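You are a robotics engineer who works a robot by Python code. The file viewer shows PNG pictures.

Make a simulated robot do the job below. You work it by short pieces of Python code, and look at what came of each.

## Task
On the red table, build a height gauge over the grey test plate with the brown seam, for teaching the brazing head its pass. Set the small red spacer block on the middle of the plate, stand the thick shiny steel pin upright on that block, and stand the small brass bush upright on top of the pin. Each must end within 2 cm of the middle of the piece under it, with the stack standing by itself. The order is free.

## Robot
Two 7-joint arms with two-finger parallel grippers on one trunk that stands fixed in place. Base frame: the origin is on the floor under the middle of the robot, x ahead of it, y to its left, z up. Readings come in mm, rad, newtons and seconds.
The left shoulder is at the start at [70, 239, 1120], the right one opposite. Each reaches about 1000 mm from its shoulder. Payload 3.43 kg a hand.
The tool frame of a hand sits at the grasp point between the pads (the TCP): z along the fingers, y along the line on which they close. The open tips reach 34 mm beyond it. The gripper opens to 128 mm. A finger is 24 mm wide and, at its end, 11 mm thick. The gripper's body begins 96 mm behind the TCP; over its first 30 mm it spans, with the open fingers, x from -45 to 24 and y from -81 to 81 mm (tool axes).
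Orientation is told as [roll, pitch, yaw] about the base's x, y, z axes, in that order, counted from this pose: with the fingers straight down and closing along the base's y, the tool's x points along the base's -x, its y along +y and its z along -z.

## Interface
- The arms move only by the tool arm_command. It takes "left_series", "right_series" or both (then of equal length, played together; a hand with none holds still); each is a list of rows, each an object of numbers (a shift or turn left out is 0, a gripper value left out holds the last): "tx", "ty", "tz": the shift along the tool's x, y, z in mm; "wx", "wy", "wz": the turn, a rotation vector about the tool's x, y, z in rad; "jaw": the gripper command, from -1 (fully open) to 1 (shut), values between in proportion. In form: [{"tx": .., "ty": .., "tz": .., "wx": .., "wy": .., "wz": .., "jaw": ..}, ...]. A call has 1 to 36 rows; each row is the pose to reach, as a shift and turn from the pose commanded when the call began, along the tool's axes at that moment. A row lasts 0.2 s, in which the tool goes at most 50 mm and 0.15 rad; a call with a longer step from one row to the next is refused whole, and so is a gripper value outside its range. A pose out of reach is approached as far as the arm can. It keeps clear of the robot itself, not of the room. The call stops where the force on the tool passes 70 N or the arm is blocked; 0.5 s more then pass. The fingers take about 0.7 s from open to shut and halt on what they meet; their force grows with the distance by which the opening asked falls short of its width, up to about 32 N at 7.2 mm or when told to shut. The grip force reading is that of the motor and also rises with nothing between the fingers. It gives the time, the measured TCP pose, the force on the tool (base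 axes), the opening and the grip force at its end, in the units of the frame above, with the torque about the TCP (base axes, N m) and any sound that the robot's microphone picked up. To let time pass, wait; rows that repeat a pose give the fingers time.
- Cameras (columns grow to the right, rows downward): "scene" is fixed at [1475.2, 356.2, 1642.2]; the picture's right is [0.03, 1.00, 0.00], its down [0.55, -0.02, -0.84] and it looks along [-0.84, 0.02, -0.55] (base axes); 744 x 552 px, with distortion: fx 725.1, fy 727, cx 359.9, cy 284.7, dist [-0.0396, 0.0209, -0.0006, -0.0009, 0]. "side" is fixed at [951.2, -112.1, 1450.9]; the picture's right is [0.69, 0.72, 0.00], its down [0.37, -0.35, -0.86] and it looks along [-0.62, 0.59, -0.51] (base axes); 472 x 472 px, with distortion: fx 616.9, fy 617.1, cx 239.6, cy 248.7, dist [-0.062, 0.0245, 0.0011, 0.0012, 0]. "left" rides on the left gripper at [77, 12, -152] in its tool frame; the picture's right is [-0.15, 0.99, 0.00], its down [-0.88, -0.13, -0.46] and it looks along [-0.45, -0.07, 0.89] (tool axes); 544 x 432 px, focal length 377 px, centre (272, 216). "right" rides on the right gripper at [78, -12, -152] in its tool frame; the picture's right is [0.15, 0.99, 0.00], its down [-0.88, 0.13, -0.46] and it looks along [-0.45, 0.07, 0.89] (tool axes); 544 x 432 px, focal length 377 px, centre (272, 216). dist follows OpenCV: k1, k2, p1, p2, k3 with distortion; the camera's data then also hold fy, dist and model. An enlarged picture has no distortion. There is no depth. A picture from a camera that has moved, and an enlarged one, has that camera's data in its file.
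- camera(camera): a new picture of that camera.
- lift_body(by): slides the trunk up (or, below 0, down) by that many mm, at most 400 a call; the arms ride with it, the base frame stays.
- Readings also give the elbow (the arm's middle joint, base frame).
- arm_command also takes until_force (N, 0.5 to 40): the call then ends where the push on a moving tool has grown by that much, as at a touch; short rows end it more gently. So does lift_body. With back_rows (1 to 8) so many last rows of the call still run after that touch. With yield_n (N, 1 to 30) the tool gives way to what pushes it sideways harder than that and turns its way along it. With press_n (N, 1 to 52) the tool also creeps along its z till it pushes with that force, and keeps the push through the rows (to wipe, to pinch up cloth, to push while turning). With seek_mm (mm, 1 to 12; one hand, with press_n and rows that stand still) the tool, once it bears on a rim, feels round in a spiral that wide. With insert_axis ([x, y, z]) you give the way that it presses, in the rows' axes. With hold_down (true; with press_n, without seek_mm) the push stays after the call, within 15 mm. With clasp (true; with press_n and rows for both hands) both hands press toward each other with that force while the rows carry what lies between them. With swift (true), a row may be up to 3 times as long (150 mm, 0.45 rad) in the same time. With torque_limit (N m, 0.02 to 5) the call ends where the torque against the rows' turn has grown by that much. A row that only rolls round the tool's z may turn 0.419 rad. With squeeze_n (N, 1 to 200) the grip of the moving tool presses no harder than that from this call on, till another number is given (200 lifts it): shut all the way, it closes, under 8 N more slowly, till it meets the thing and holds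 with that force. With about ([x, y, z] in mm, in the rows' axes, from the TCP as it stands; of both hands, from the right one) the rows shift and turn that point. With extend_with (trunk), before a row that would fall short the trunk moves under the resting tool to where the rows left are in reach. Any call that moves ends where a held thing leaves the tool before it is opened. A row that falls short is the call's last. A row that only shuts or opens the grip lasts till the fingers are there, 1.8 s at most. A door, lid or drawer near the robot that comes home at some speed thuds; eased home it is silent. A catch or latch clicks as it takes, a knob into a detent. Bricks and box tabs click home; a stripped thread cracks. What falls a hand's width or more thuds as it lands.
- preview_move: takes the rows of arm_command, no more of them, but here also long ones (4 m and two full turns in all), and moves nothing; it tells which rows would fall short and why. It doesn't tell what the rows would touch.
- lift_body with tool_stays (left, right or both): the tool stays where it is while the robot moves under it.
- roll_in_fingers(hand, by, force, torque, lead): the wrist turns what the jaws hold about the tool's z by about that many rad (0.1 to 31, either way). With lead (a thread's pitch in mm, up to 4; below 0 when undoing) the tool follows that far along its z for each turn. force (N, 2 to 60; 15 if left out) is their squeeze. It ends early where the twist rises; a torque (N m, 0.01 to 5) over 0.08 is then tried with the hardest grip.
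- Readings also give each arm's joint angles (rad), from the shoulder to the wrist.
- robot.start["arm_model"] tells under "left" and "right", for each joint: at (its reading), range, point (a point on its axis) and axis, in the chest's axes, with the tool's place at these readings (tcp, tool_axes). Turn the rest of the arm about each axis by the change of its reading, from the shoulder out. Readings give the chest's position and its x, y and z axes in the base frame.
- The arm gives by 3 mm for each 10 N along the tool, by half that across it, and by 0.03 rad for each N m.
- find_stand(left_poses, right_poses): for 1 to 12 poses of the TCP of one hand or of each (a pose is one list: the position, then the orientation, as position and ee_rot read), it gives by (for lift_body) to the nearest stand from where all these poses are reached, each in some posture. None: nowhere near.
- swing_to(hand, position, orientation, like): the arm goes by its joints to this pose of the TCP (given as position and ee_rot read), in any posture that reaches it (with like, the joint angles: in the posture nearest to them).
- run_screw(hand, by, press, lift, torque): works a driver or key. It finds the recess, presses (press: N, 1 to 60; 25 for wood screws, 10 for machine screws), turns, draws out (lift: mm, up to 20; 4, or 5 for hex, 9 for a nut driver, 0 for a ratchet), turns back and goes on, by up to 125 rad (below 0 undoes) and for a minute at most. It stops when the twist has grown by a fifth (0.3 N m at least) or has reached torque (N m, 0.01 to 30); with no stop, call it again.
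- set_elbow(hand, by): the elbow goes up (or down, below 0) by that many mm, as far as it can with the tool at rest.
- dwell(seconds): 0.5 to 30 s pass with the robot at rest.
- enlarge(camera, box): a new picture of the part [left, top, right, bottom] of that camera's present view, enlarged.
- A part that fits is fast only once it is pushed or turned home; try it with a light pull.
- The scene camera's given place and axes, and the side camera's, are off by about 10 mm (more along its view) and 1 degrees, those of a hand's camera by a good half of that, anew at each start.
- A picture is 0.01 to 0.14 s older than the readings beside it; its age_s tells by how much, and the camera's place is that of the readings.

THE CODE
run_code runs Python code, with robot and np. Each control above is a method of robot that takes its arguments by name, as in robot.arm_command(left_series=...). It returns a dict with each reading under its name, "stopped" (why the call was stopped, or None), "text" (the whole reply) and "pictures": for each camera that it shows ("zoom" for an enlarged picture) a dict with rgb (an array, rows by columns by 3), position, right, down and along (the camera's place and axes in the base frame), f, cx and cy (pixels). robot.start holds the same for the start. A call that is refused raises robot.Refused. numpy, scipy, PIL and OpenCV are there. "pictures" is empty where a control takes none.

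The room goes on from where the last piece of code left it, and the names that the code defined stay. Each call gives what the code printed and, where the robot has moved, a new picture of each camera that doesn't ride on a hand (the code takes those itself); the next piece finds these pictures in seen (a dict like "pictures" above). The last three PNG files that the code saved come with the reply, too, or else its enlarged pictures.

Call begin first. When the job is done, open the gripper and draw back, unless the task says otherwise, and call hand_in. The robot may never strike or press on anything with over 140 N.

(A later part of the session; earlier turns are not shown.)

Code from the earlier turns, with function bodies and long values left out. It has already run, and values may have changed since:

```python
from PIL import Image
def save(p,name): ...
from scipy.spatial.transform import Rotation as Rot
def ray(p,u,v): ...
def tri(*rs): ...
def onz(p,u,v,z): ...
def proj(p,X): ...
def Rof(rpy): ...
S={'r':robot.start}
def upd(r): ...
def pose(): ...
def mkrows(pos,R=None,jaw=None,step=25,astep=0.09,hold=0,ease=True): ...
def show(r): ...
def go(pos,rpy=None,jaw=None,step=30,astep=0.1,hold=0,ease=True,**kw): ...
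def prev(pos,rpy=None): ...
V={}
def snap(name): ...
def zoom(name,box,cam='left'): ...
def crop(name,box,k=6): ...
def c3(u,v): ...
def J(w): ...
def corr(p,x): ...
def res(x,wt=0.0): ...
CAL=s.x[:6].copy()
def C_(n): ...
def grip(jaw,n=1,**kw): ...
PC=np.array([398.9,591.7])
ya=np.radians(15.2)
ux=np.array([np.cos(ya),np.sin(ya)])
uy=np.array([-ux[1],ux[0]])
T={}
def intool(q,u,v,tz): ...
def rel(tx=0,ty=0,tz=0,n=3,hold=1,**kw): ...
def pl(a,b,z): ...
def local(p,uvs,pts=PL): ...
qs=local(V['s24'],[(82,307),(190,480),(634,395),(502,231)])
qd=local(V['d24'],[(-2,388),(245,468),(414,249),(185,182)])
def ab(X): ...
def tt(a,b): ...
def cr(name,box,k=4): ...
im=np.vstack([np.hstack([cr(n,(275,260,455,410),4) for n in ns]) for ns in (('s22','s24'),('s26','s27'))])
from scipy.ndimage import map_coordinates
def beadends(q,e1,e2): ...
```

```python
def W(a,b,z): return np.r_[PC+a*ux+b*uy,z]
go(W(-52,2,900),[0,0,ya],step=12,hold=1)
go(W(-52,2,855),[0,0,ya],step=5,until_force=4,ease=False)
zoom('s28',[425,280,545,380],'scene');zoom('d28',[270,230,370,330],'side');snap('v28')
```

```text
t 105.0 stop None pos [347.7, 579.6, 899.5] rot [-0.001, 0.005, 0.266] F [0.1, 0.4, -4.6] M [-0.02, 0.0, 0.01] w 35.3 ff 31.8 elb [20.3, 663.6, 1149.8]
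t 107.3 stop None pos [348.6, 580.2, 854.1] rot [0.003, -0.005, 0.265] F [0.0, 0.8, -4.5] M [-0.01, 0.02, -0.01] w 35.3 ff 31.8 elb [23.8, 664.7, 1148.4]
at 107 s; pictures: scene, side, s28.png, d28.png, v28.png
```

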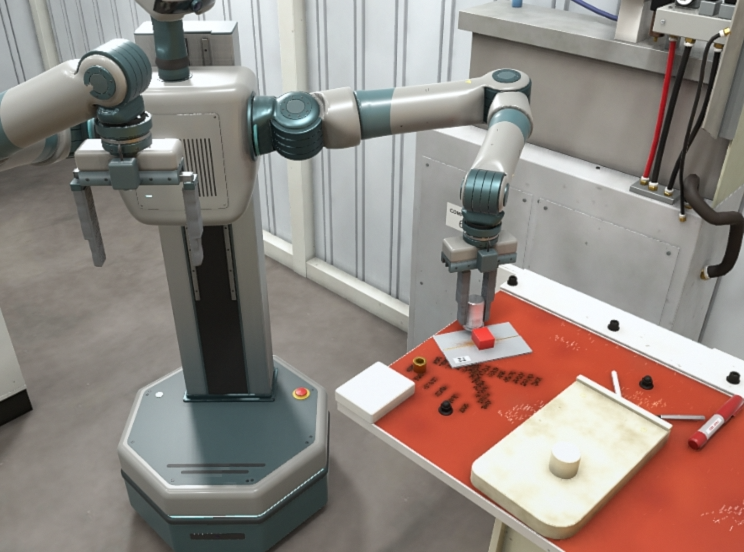

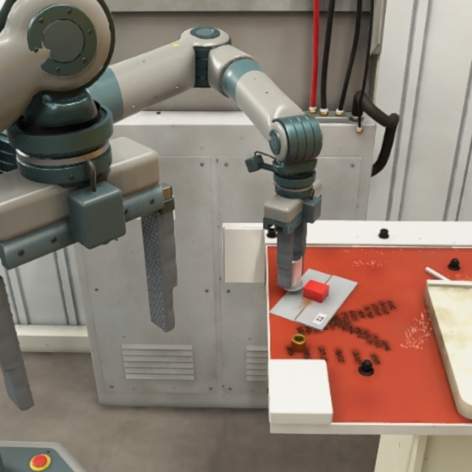

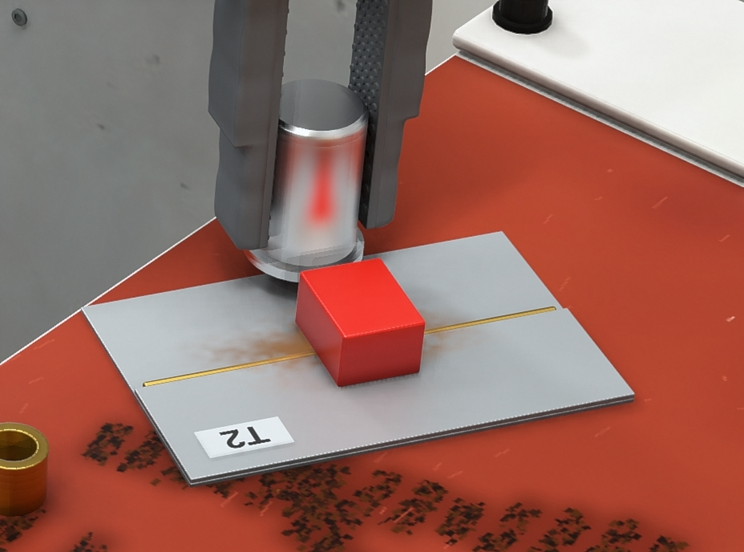

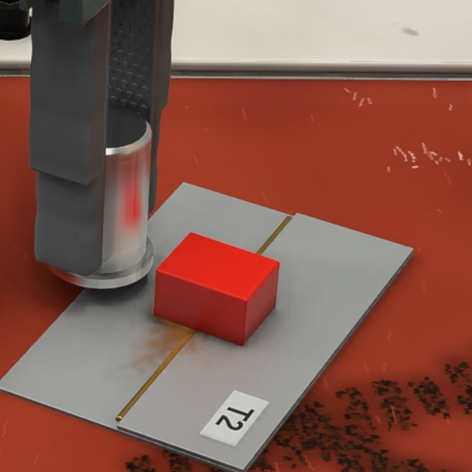

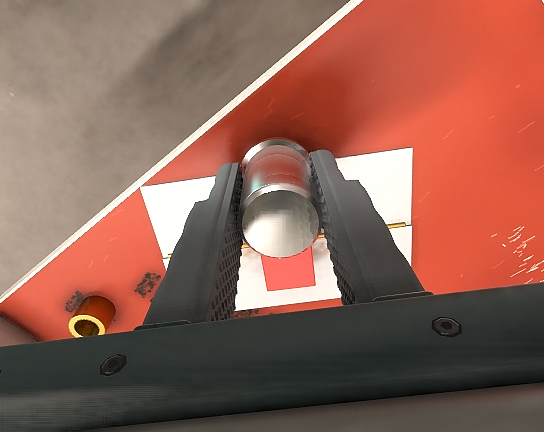

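```python
rel(-17,0,0,n=14,hold=1,until_force=5)
zoom('s29',[425,280,545,380],'scene');zoom('d29',[270,230,370,330],'side');snap('v29')
```

```text
t 110.7 stop None pos [365.4, 584.9, 853.6] rot [0.003, -0.005, 0.265] F [0.5, -0.1, -4.6] M [0.05, 0.05, 0.01] w 35.3 ff 31.5 elb [37.1, 670.0, 1141.8]
at 111 s; pictures: scene, side, s29.png, d29.png, v29.png
```

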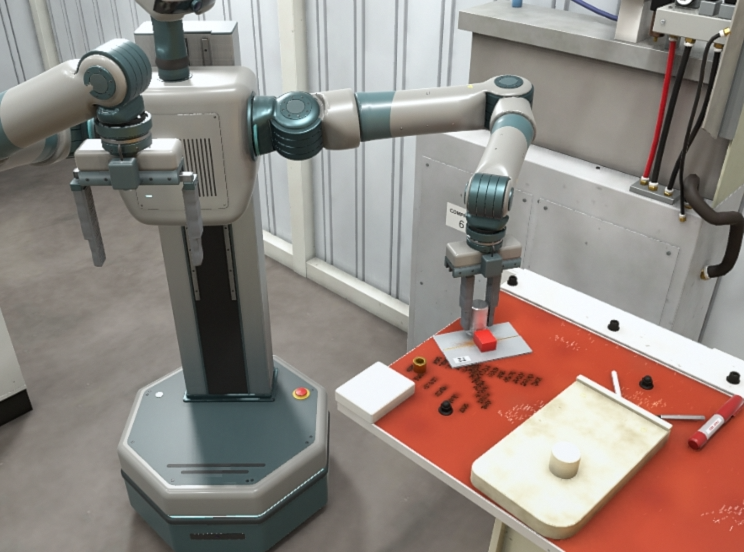

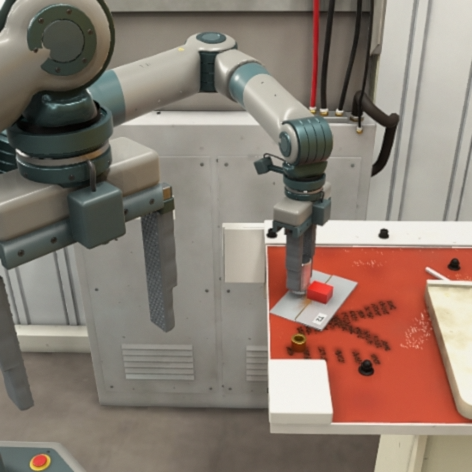

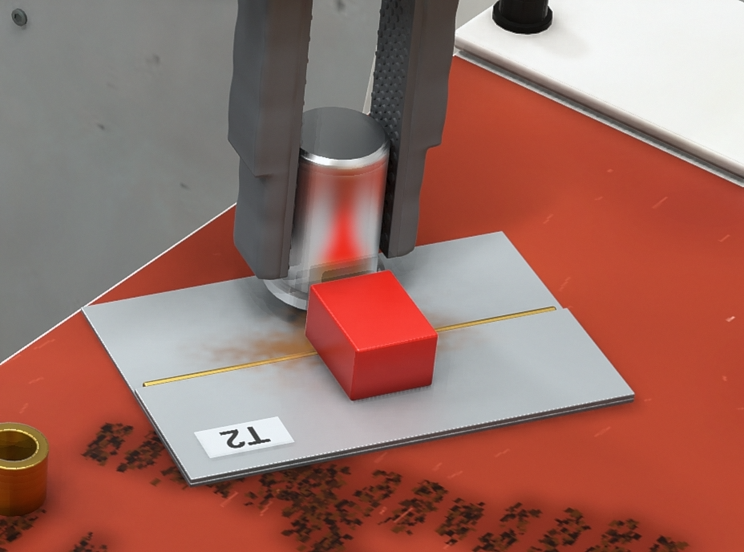

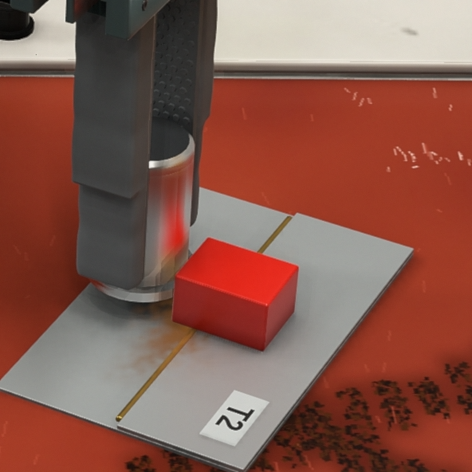

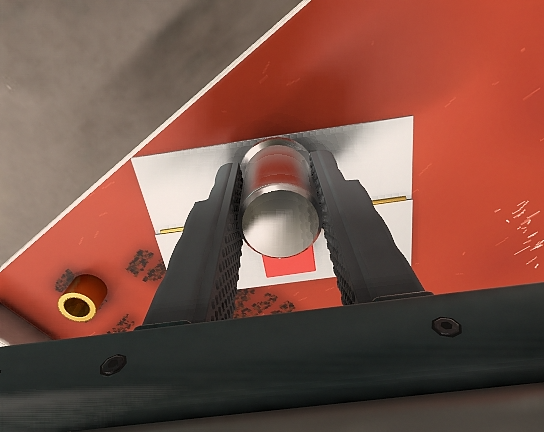

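```python
pts=[]
for n,a,b in [('top back-left',(310,286),(175,275)),('top front-left',(356,349),(268,306)),('top front-right',(437,335),(299,267)),('top back-right',(391,270),(209,237))]:
    X,e=tt(a,b);pts.append(X);print(n,X,e)
print(np.mean(pts,0))
print('pin top',tt((344,133),(158,141)))
print('tcp',ab(pose()[0]))
```

```text
top back-left [-10.7 -13.1 823.8] [0.3, 0.3]
top front-left [ 27.3 -13.4 824.2] [0.5, 0.5]
top front-right [ 26.9  16.2 823.6] [0.3, 0.3]
top back-right [-10.7  16.6 824. ] [0.1, 0.1]
[  8.2     1.575 823.9  ]
pin top (array([-27.9,   2.1, 871.3]), [1.0, 1.0])
tcp [-34.1   2.2 853.6]
at 111 s; pictures: none, as the robot has not moved
```

```python
rel(-2.5,0,0,n=4,hold=2,until_force=5)
rel(9,0,0,n=4,hold=0)
rel(0,0,-34,n=6,hold=1)
zoom('s30a',[425,280,545,380],'scene');zoom('d30a',[270,230,370,330],'side')
go(W(6.5,2,886),[0,0,ya],step=8,hold=1)
rel(0,0,8,n=4,hold=2)
zoom('s30',[425,280,545,380],'scene');zoom('d30',[270,230,370,330],'side');save(V['d30a'],'d30a.png')
```

```text
t 112.3 stop None pos [367.9, 585.8, 855.5] rot [0.003, -0.005, 0.265] F [0.4, -0.6, -5.4] M [-0.02, 0.01, -0.03] w 35.3 ff 31.7 elb [38.8, 665.1, 1143.1]
t 113.5 stop None pos [358.9, 583.5, 856.0] rot [0.003, -0.005, 0.265] F [-0.1, 0.3, -5.2] M [-0.01, -0.02, 0.01] w 35.3 ff 32.0 elb [32.1, 665.2, 1145.5]
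t 115.0 stop None pos [356.3, 582.5, 891.3] rot [0.003, -0.005, 0.265] F [0.1, 0.1, -4.4] M [0.02, 0.01, 0.01] w 35.3 ff 32.0 elb [26.5, 664.3, 1145.0]
t 117.4 stop None pos [406.4, 596.1, 884.9] rot [0.0, -0.001, 0.265] F [-0.6, 0.4, -5.0] M [0.01, 0.04, 0.0] w 35.3 ff 31.9 elb [73.9, 669.6, 1120.5]
t 118.7 stop None pos [405.7, 595.4, 876.8] rot [0.0, -0.001, 0.265] F [-0.4, 0.1, -4.6] M [-0.02, 0.02, 0.02] w 35.3 ff 32.0 elb [70.2, 668.1, 1121.5]
at 119 s; pictures: scene, side, s30.png, d30.png, d30a.png
```

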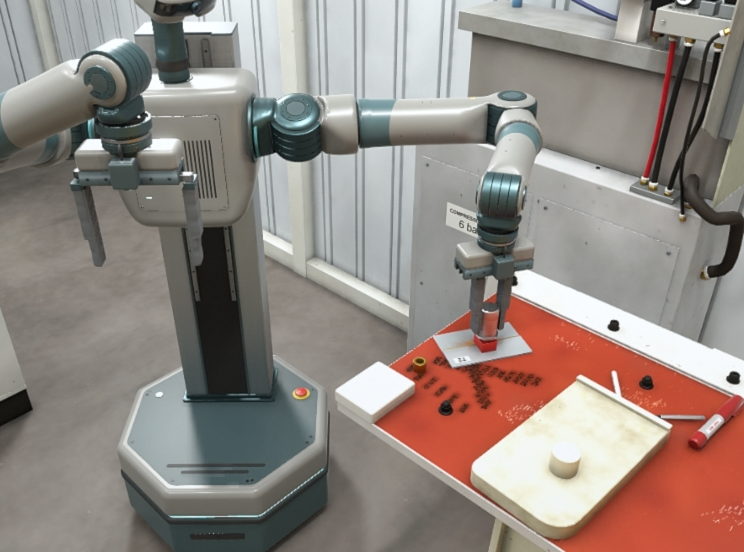

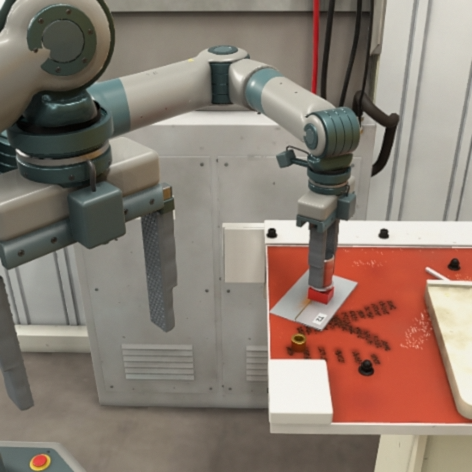

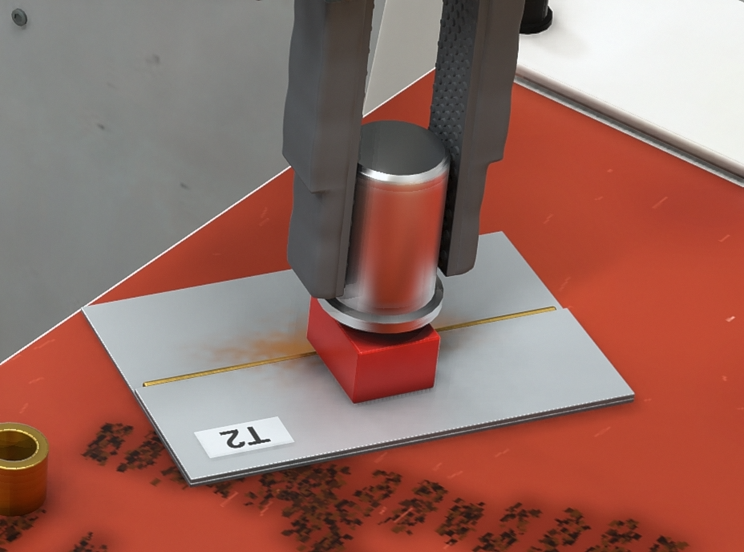

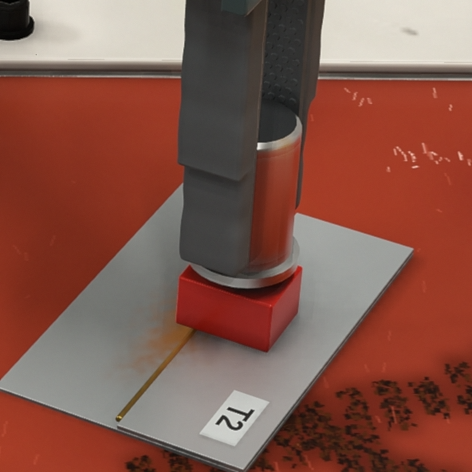

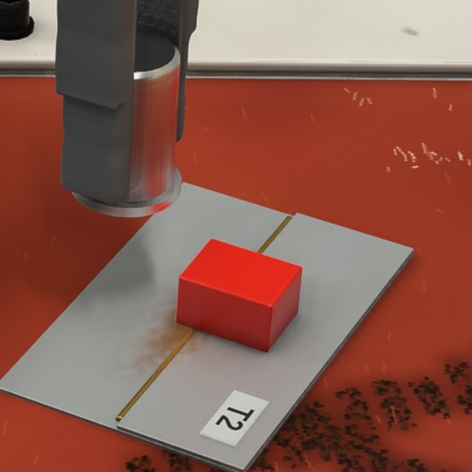

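```python
def redpos(p):
    im=np.asarray(p['rgb']).astype(int)
    m=(im[...,0]>95)&(im[...,0]>2.6*im[...,1])&(im[...,0]>2.6*im[...,2])
    m[:300]=False;m[380:]=False;m[:,:140]=False;m[:,310:]=False
    ys,xs=np.nonzero(m);return int(xs.min()),int(ys.max()),round(float(xs[ys>=ys.max()-2].mean()),1)
print(redpos(V['d30']))
for i in range(10):
    r=rel(0,0,1.0,n=2,hold=4)
    zz=robot.enlarge(camera='side',box=[270,230,370,330])['pictures']['zoom'];print(i,redpos(zz))
    if r['left_force'][2]>-2.0: break
zoom('s31',[425,280,545,380],'scene');zoom('d31',[270,230,370,330],'side')
```

```text
(176, 349, 263.1)
t 120.0 stop None pos [405.9, 597.5, 876.2] rot [0.0, -0.001, 0.265] F [0.5, 0.5, -4.9] M [0.01, 0.02, 0.02] w 35.3 ff 32.2 elb [72.2, 668.6, 1121.1]
0 (176, 349, 263.1)
t 121.3 stop None pos [406.1, 596.9, 875.5] rot [0.0, -0.001, 0.265] F [-0.7, 0.1, -5.6] M [0.04, -0.01, 0.03] w 35.3 ff 32.1 elb [72.2, 668.6, 1121.1]
1 (176, 349, 263.1)
t 122.6 stop None pos [406.0, 595.6, 873.7] rot [0.0, -0.001, 0.265] F [0.2, 0.3, -5.1] M [-0.01, 0.0, -0.01] w 35.3 ff 32.2 elb [72.2, 668.6, 1121.1]
2 (176, 349, 262.8)
t 123.9 stop None pos [406.8, 595.9, 872.7] rot [0.0, -0.001, 0.265] F [-0.7, 0.9, -5.2] M [0.02, 0.04, -0.01] w 35.3 ff 32.3 elb [72.2, 668.6, 1121.1]
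3 (176, 349, 262.5)
t 125.2 stop None pos [407.4, 595.0, 871.5] rot [0.0, -0.001, 0.265] F [0.5, -0.7, -4.6] M [-0.03, 0.01, 0.01] w 35.3 ff 31.9 elb [70.8, 665.6, 1123.0]
4 (176, 349, 262.6)
t 126.5 stop None pos [407.2, 595.4, 870.6] rot [0.0, -0.001, 0.265] F [0.4, 0.1, -4.4] M [-0.03, 0.01, -0.01] w 35.3 ff 31.8 elb [74.4, 667.6, 1122.1]
5 (176, 349, 262.6)
t 127.8 stop None pos [407.1, 595.5, 870.1] rot [0.0, -0.001, 0.265] F [-0.2, 0.2, -4.0] M [-0.03, 0.02, -0.03] w 35.3 ff 32.0 elb [74.4, 667.6, 1122.1]
6 (177, 348, 264.2)
t 129.1 stop None pos [407.1, 594.6, 869.3] rot [0.002, -0.001, 0.265] F [0.5, 1.2, -1.3] M [-0.01, 0.01, 0.01] w 35.3 ff 31.9 elb [74.4, 667.6, 1122.1]
7 (178, 342, 265.4)
at 129 s; pictures: scene, side, s31.png, d31.png
```

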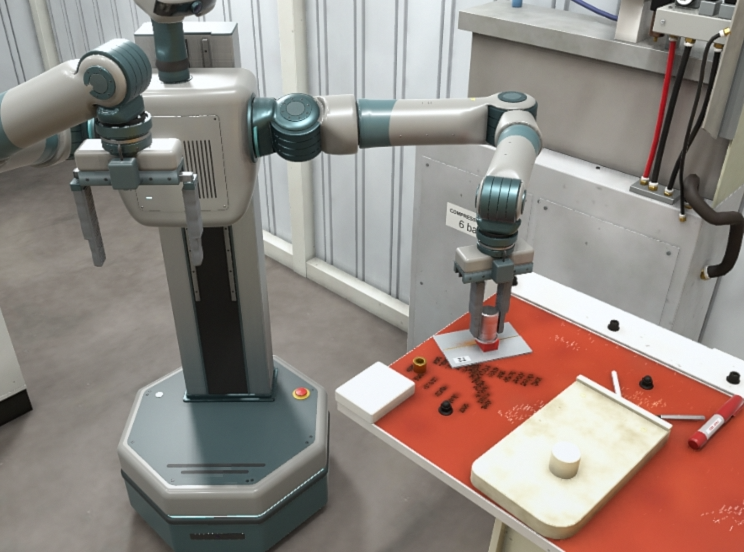

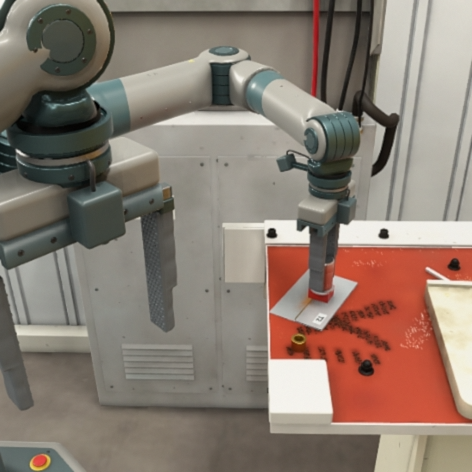

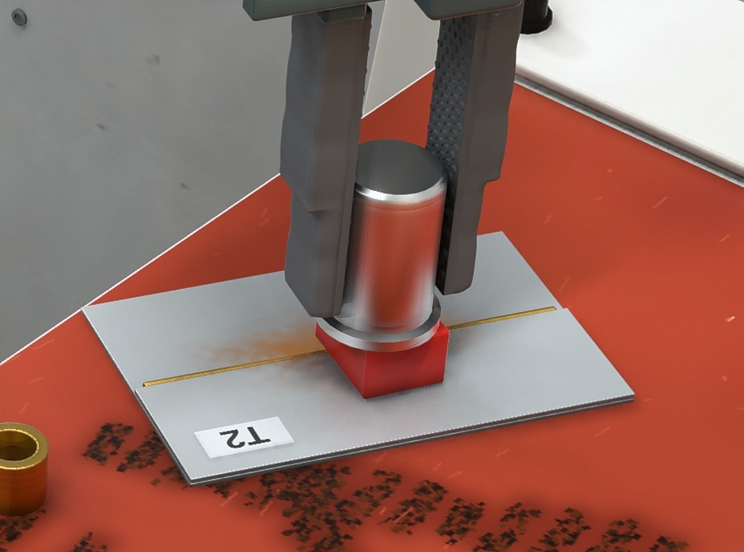

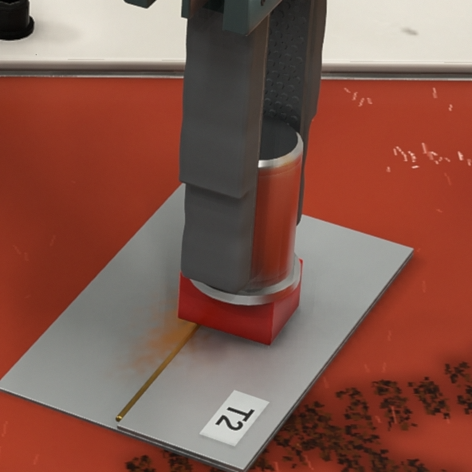

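```python
def corner():
    a=robot.enlarge(camera='side',box=[270,230,370,330])['pictures']['zoom']
    b=robot.enlarge(camera='scene',box=[425,280,545,380])['pictures']['zoom']
    return a,b
ims=[]
for i in range(4):
    r=upd(robot.dwell(seconds=1.0));a,b=corner();print(r['time_s'],r['left_force'],r['left_moment'],redpos(a))
    ims.append(np.vstack([a['rgb'][220:370,140:320],b['rgb'][270:420,290:470]]))
im=Image.fromarray(np.hstack(ims).astype(np.uint8));im.resize((im.width*2,im.height*2),Image.BICUBIC).save('seq.png')
```

```text
130.2 [-0.9, 2.1, -0.2] [-0.01, 0.07, 0.01] (177, 341, 265.4)
131.2 [-0.2, 1.2, -0.6] [0.06, 0.04, -0.03] (177, 339, 264.1)
132.2 [-0.2, 1.4, -1.1] [0.0, 0.07, -0.04] (177, 337, 264.4)
133.2 [0.6, 1.1, -0.7] [0.07, -0.02, -0.03] (177, 336, 264.4)
at 133 s; pictures: scene, side, seq.png
```

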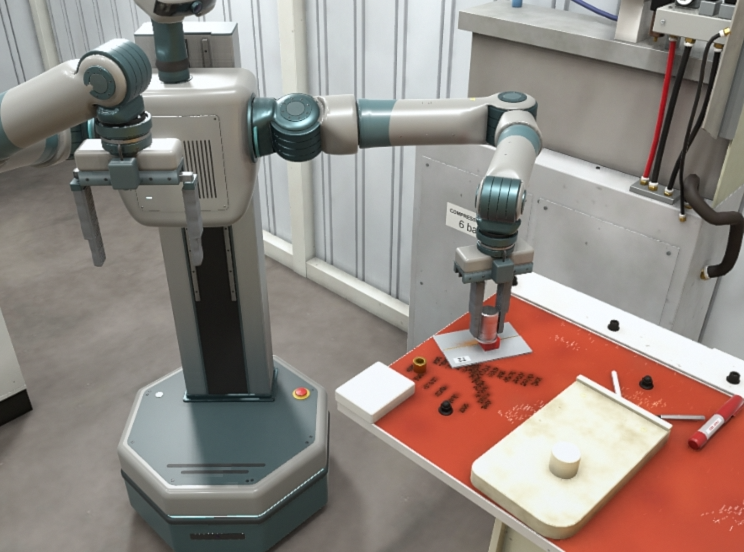

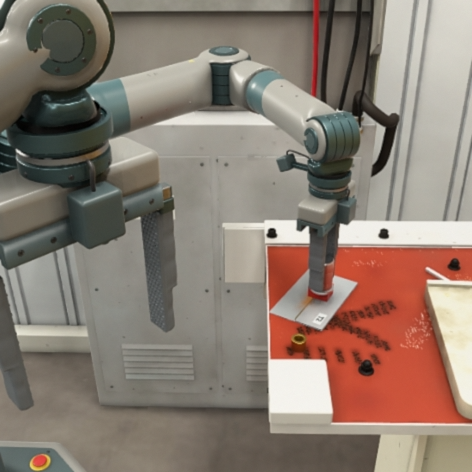

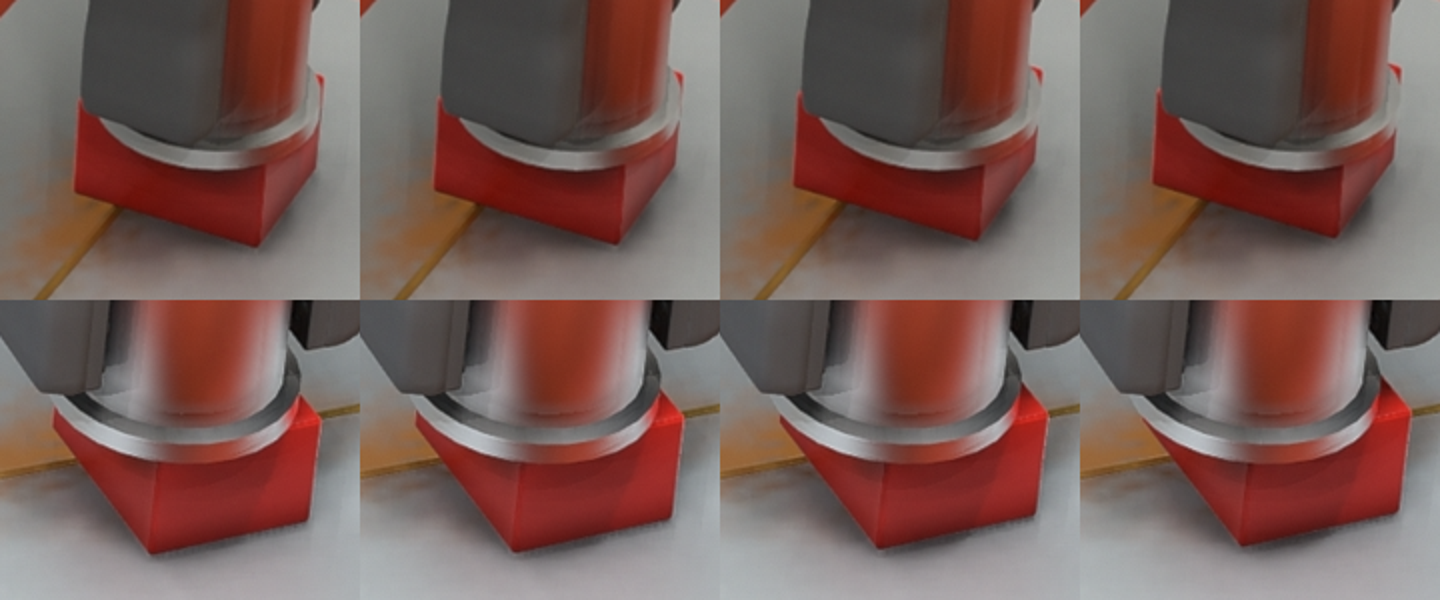

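```python
rel(0,0,-10,n=3,hold=2)
a,b=corner();save(a,'a.png');save(b,'b.png')
r=upd(robot.dwell(seconds=2));a2,b2=corner();print(redpos(a),redpos(a2))
```

```text
t 134.6 stop None pos [408.9, 596.5, 877.8] rot [0.0, -0.003, 0.265] F [0.0, 0.9, -3.8] M [-0.01, 0.02, 0.02] w 35.3 ff 31.8 elb [74.4, 666.4, 1121.3]
(172, 336, 257.8) (160, 338, 245.0)
at 137 s; pictures: scene, side, a.png, b.png
```

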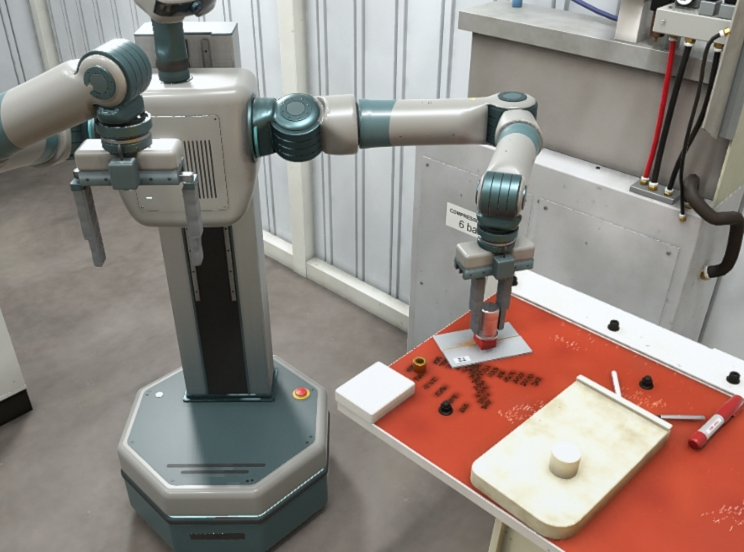

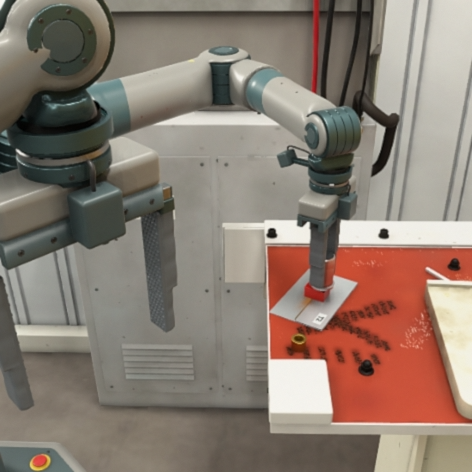

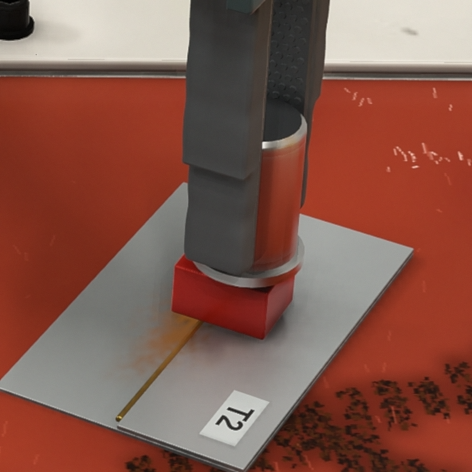

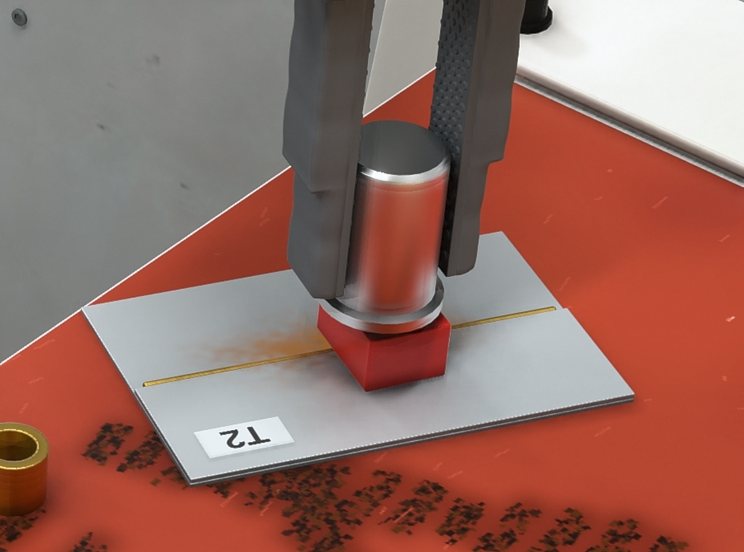

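```python
ims=[np.vstack([x['rgb'][220:370,130:310],y['rgb'][260:410,280:460]]) for x,y in ((a,b),(a2,b2))]
rel(0,0,-25,n=3,hold=1)
for i in range(4):
    a,b=corner();print(S['r']['time_s'],redpos(a))
    ims.append(np.vstack([a['rgb'][220:370,130:310],b['rgb'][260:410,280:460]]))
    r=upd(robot.dwell(seconds=1.0))
print(r['text'])
im=Image.fromarray(np.vstack([np.hstack(ims[:3]),np.hstack(ims[3:])]).astype(np.uint8));im.resize((im.width*2,im.height*2),Image.BICUBIC).save('seq.png')
```

```text
t 139.7 stop None pos [406.1, 596.1, 903.8] rot [0.0, -0.003, 0.265] F [-0.3, -0.7, -4.9] M [-0.03, 0.04, 0.0] w 35.3 ff 32.2 elb [73.4, 667.9, 1123.1]
139.7 (155, 338, 239.6)
140.7 (155, 339, 240.4)
141.7 (155, 339, 240.4)
142.7 (155, 339, 240.4)
time_s: 143.7
left_position: [406.2, 596.1, 903.6]
left_ee_rot: [0.0, -0.003, 0.265]
left_force: [-0.6, 0.3, -5.0]
left_mean force: [0.04, -0.01, -4.69]
left_moment: [-0.02, -0.01, 0.01]
left_width: 35.3
left_finger_force: 32.0
left_joint angles: [1.101, 1.648, -1.03, 1.963, 1.623, -1.62, 0.592]
left_elbow: [73.4, 667.9, 1123.1]
right_position: [587.8, 60.6, 1135.6]
right_ee_rot: [-0.001, 0.002, -0.001]
right_force: [0.2, 0.5, 0.2]
right_mean force: [0.24, 0.17, -0.23]
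right_moment: [-0.04, 0.04, 0.04]
right_width: 127.8
right_finger_force: 0.1
right_joint angles: [1.836, 0.052, -1.211, 1.3, -1.398, 1.993, -1.808]
right_elbow: [482.4, -231.1, 1229.2]
trunk travel left (down, up): [-590.0, 350.0]
chest position: [3.0, 3.3, 1106.3]
chest axes: [[1.0, 0.0, -0.0036], [0.0, 1.0, -0.0028], [0.0036, 0.0028, 1.0]]
at 144 s; pictures: scene, side, seq.png
```

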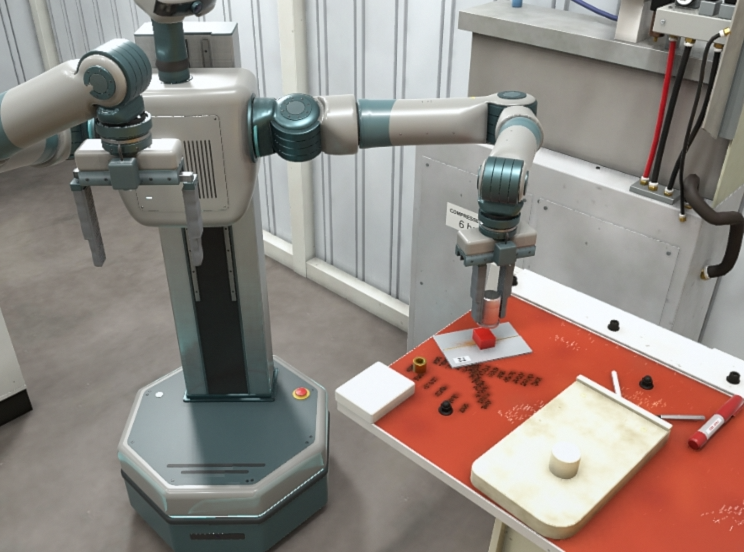

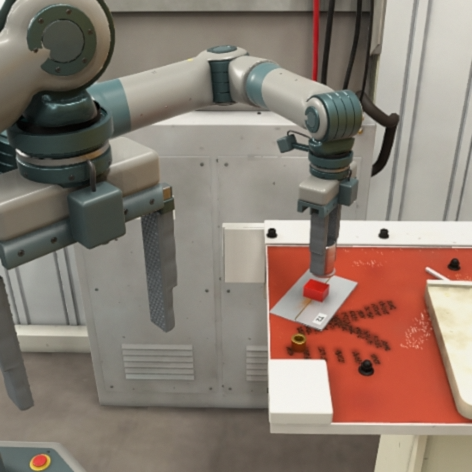

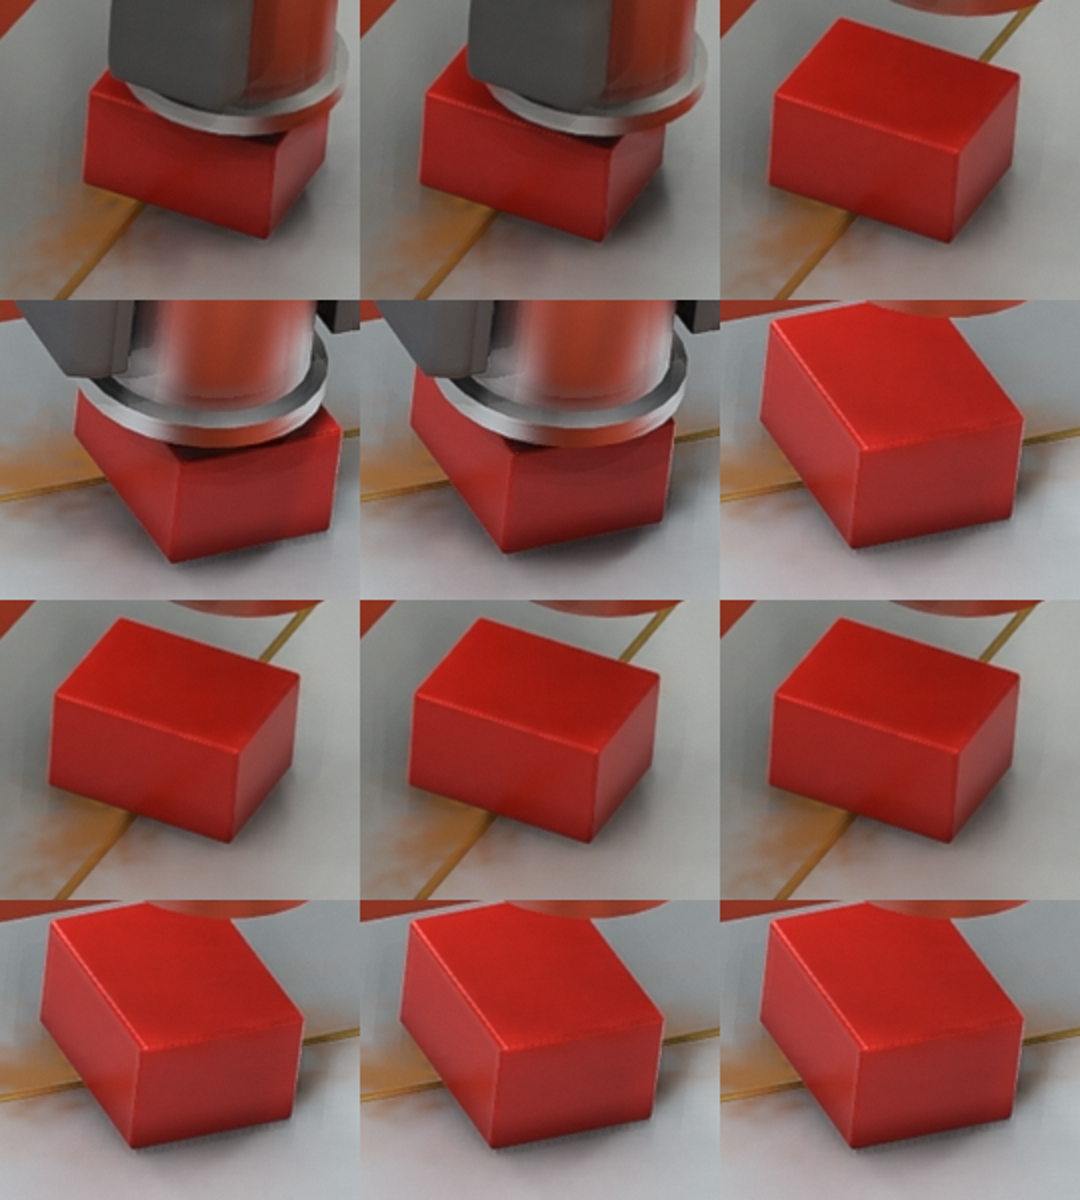

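```python
for nm,q,e1,e2,uv in [(-27,T[-27][2],(152,237),(418,200),(297,256)),(0,T[0][2],(140,189),(421,149),(331,306)),(27,T[27][2],(127,143),(426,98),(364,360))]:
    a_,b_=beadends(q,e1,e2)
    A_=onz(q,*a_,800);B_=onz(q,*b_,800);L=np.linalg.norm(A_-B_);k=152/L
    cam=(W(-1.5,0,800)-((A_+B_)/2-q['position'])*k)
    print(nm,'camera in plate frame',ab(cam),'reported',ab(q['position']),'rot',T[nm][0]['left_ee_rot'])
qp=local(T[0][1],[(50,218),(170,410),(662,318),(517,135)])
for nm,uv in [(-27,(297,256)),(0,(331,306)),(27,(364,360))]:
    print(nm,[ab(onz(qp,*uv,z)) for z in (800,802)])
zoom('s32',[425,280,545,380],'scene');zoom('d32',[270,230,370,330],'side');zoom('v32z',[180,90,380,250])
```

```text
-27 camera in plate frame [-101.1    8.4  987.8] reported [-102.1    8.7  989.1] rot [-0.001, -0.002, 0.267]
0 camera in plate frame [-72.1   7.6 990.5] reported [-71.5   9.4 988.5] rot [-0.003, 0.001, 0.26]
27 camera in plate frame [-46.6   5.8 990.2] reported [-46.8   8.2 988.7] rot [-0.002, -0.003, 0.268]
fit [ 3.583e+00 -5.336e+00  2.406e+00 -1.000e-03 -1.000e-03  1.700e-02] [-0.  -0.2 -0.1  0.3  0.1 -0.4  0.1  0.3]
-27 [array([-10.8, -13.2, 800. ]), array([ -8.5, -14.4, 802. ])]
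0 [array([ 15. , -13.1, 800. ]), array([ 17.3, -14.3, 802. ])]
27 [array([ 41.8, -14. , 800. ]), array([ 44. , -15.2, 802. ])]
at 144 s; pictures: s32.png, d32.png, v32z.png
```

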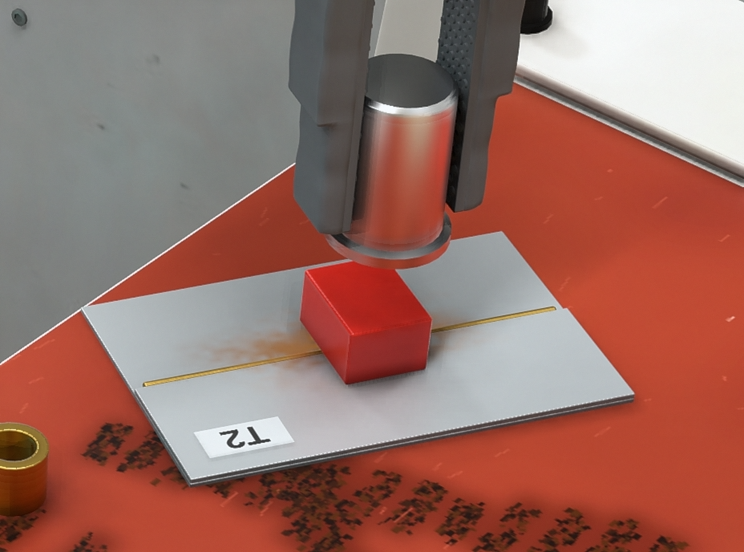

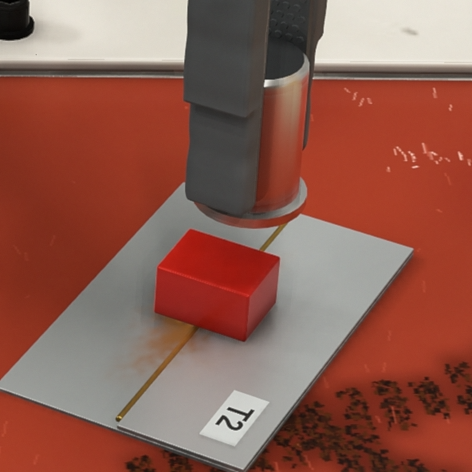

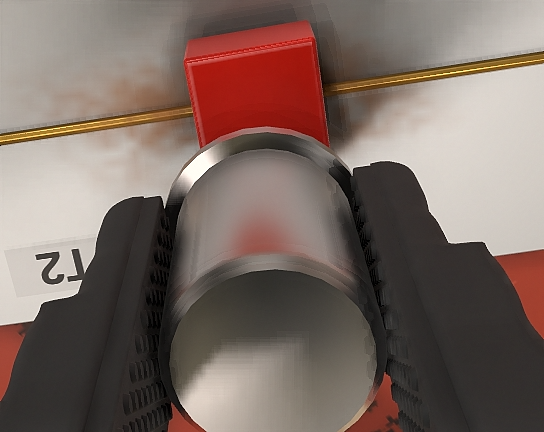

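```python
pts=[]
for n,a_,b_ in [('top back-left',(306,270),(158,265)),('top front-left',(350,334),(249,296)),('top front-right',(432,318),(280,257))]:
    X,e=tt(a_,b_);pts.append(X);print(n,X,e)
print((pts[0]+pts[2])/2)
go([406,596,925],[0,0,ya],step=15)
go([542.2,385.8,925],[0,0,ya],step=22)
go([542.2,385.8,880],[0,0,ya],step=12,hold=1)
r=rel(0,0,14,n=20,hold=0,until_force=3.5)
zoom('s33',[315,320,435,410],'scene')
```

```text
top back-left [-18.8 -11.3 824.4] [0.3, 0.3]
top front-left [ 19.  -11.8 824.4] [0.2, 0.2]
top front-right [ 18.1  18.5 823.8] [0.3, 0.3]
[-3.500e-01  3.600e+00  8.241e+02]
t 144.7 stop None pos [405.9, 595.1, 923.8] rot [0.0, -0.001, 0.265] F [-0.2, -0.2, -5.0] M [-0.02, 0.02, -0.03] w 35.3 ff 31.9 elb [73.2, 669.5, 1123.2]
t 148.8 stop None pos [544.2, 387.9, 926.0] rot [-0.004, 0.0, 0.266] F [0.6, 0.0, -4.2] M [-0.02, 0.03, -0.02] w 35.3 ff 31.6 elb [295.4, 604.3, 1073.6]
t 150.3 stop None pos [540.6, 385.2, 880.4] rot [0.003, 0.003, 0.264] F [0.2, 0.4, -6.0] M [0.01, -0.01, 0.01] w 35.3 ff 31.6 elb [289.1, 605.6, 1057.2]
t 154.2 stop stopped in row 17 (left hand): the force on the tool changed by as much as was asked; the commanded pose now lies on the row's line, as far along as the tool got pos [540.5, 385.4, 870.3] rot [0.003, 0.003, 0.264] F [-0.5, -0.2, -3.8] M [-0.02, -0.02, 0.02] w 35.3 ff 32.1 elb [288.9, 604.7, 1053.8]
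at 154 s; pictures: scene, side, s33.png
```

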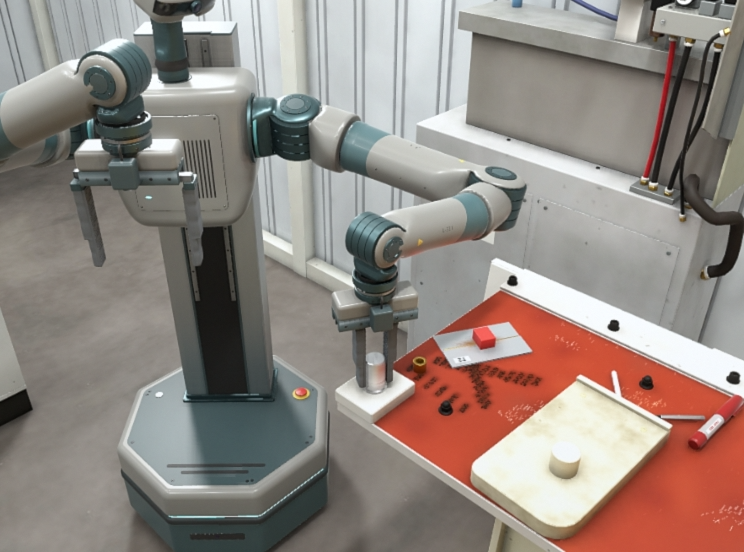

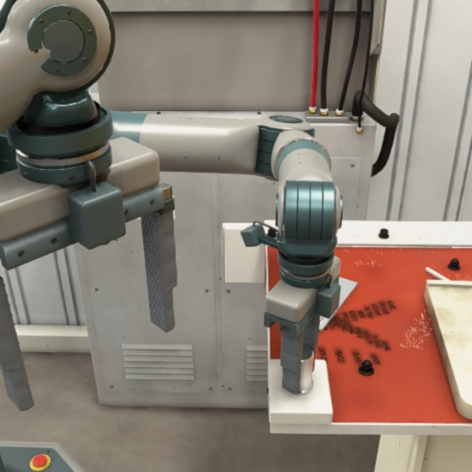

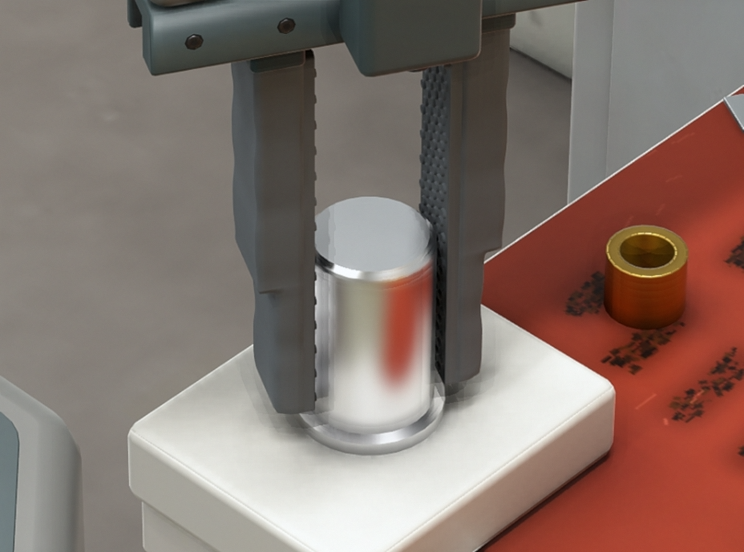

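```python
grip(J(70),4)
rel(0,0,-75,n=6,hold=0)
print(S['r']['left_joint angles'])
prev(W(-2,3.6,900),[0,0,ya-np.pi/2]);prev(W(-2,3.6,900),[0,0,ya+np.pi/2])
go(W(-2,3.6,945),[0,0,ya])
print(S['r']['left_joint angles'])
prev(W(-2,3.6,840),[0,0,ya-np.pi/2]);prev(W(-2,3.6,840),[0,0,ya+np.pi/2])
zoom('s34',[315,320,435,410],'scene')
```

```text
t 155.3 stop None pos [540.6, 385.2, 870.3] rot [0.001, 0.005, 0.264] F [-0.4, -0.2, -0.7] M [-0.02, -0.01, -0.01] w 70.2 ff 0.1 elb [291.9, 604.3, 1055.5]
t 157.1 stop None pos [540.0, 384.6, 944.7] rot [0.001, 0.005, 0.264] F [0.1, 0.2, 0.0] M [0.01, 0.01, 0.01] w 70.2 ff 0.0 elb [295.1, 601.9, 1090.8]
[1.421, 1.079, -1.168, 1.936, 1.599, -1.85, 1.112]
every row is in reach
every row is in reach
t 160.0 stop None pos [396.8, 596.4, 948.0] rot [0.001, 0.003, 0.264] F [0.2, 0.0, 0.4] M [0.01, 0.0, -0.02] w 70.2 ff 0.1 elb [70.8, 669.0, 1129.6]
[1.299, 1.648, -1.11, 1.967, 1.662, -1.737, 0.597]
every row is in reach
every row is in reach
at 160 s; pictures: scene, side, s34.png
```

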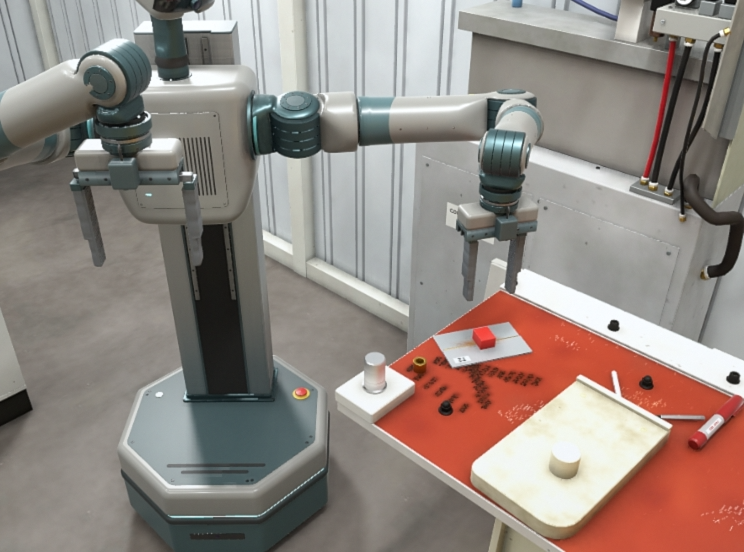

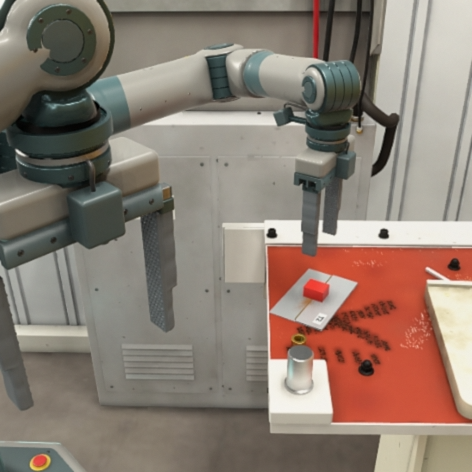

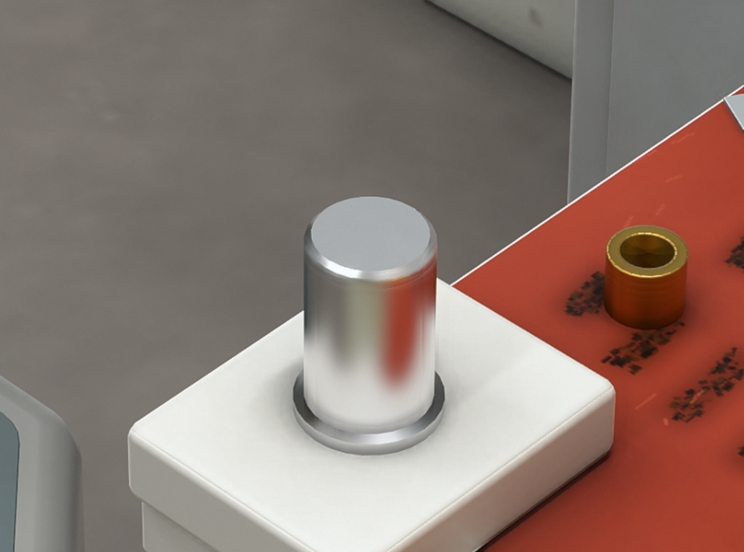

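```python
yb=ya-np.pi/2
go(W(-0.3,3.6,930),[0,0,yb],jaw=J(66),astep=0.12)
go(W(-0.3,3.6,872),[0,0,yb],step=15,hold=1)
# hand camera in the tool frame: nominal mount plus the fitted correction
allv=[V[k] for k in V if 'tcp' in V[k] and abs(V[k]['f']-377.4)<1]
cp=np.mean([v['tcp'][1].T@(v['position']-v['tcp'][0]) for v in allv],0)
cR=np.mean([v['tcp'][1].T@np.array([v['right'],v['down'],v['along']]).T for v in allv],0)
cR=Rot.from_rotvec(CAL[3:]).as_matrix()@cR;cp=cp+CAL[:3]
def TL(p,u,v,tz):
    d=cR@np.array([(u-p['cx'])/p['f'],(v-p['cy'])/p['f'],1]);return cp+d*(tz-cp[2])/d[2]
print(cp)
snap('v35');zoom('v35z',[180,90,380,250])
```

```text
t 164.4 stop None pos [398.8, 593.2, 928.5] rot [0.006, 0.008, -1.302] F [-0.2, -0.1, -0.8] M [0.0, 0.03, 0.0] w 66.3 ff 0.1 elb [68.5, 668.1, 1125.3]
t 166.1 stop None pos [397.4, 594.3, 872.9] rot [0.003, -0.002, -1.302] F [-0.3, 0.3, 0.2] M [0.01, 0.0, -0.02] w 66.3 ff 0.0 elb [64.0, 667.7, 1127.8]
[  73.58902183    7.30052688 -150.2618984 ]
at 166 s; pictures: scene, side, v35.png, v35z.png
```

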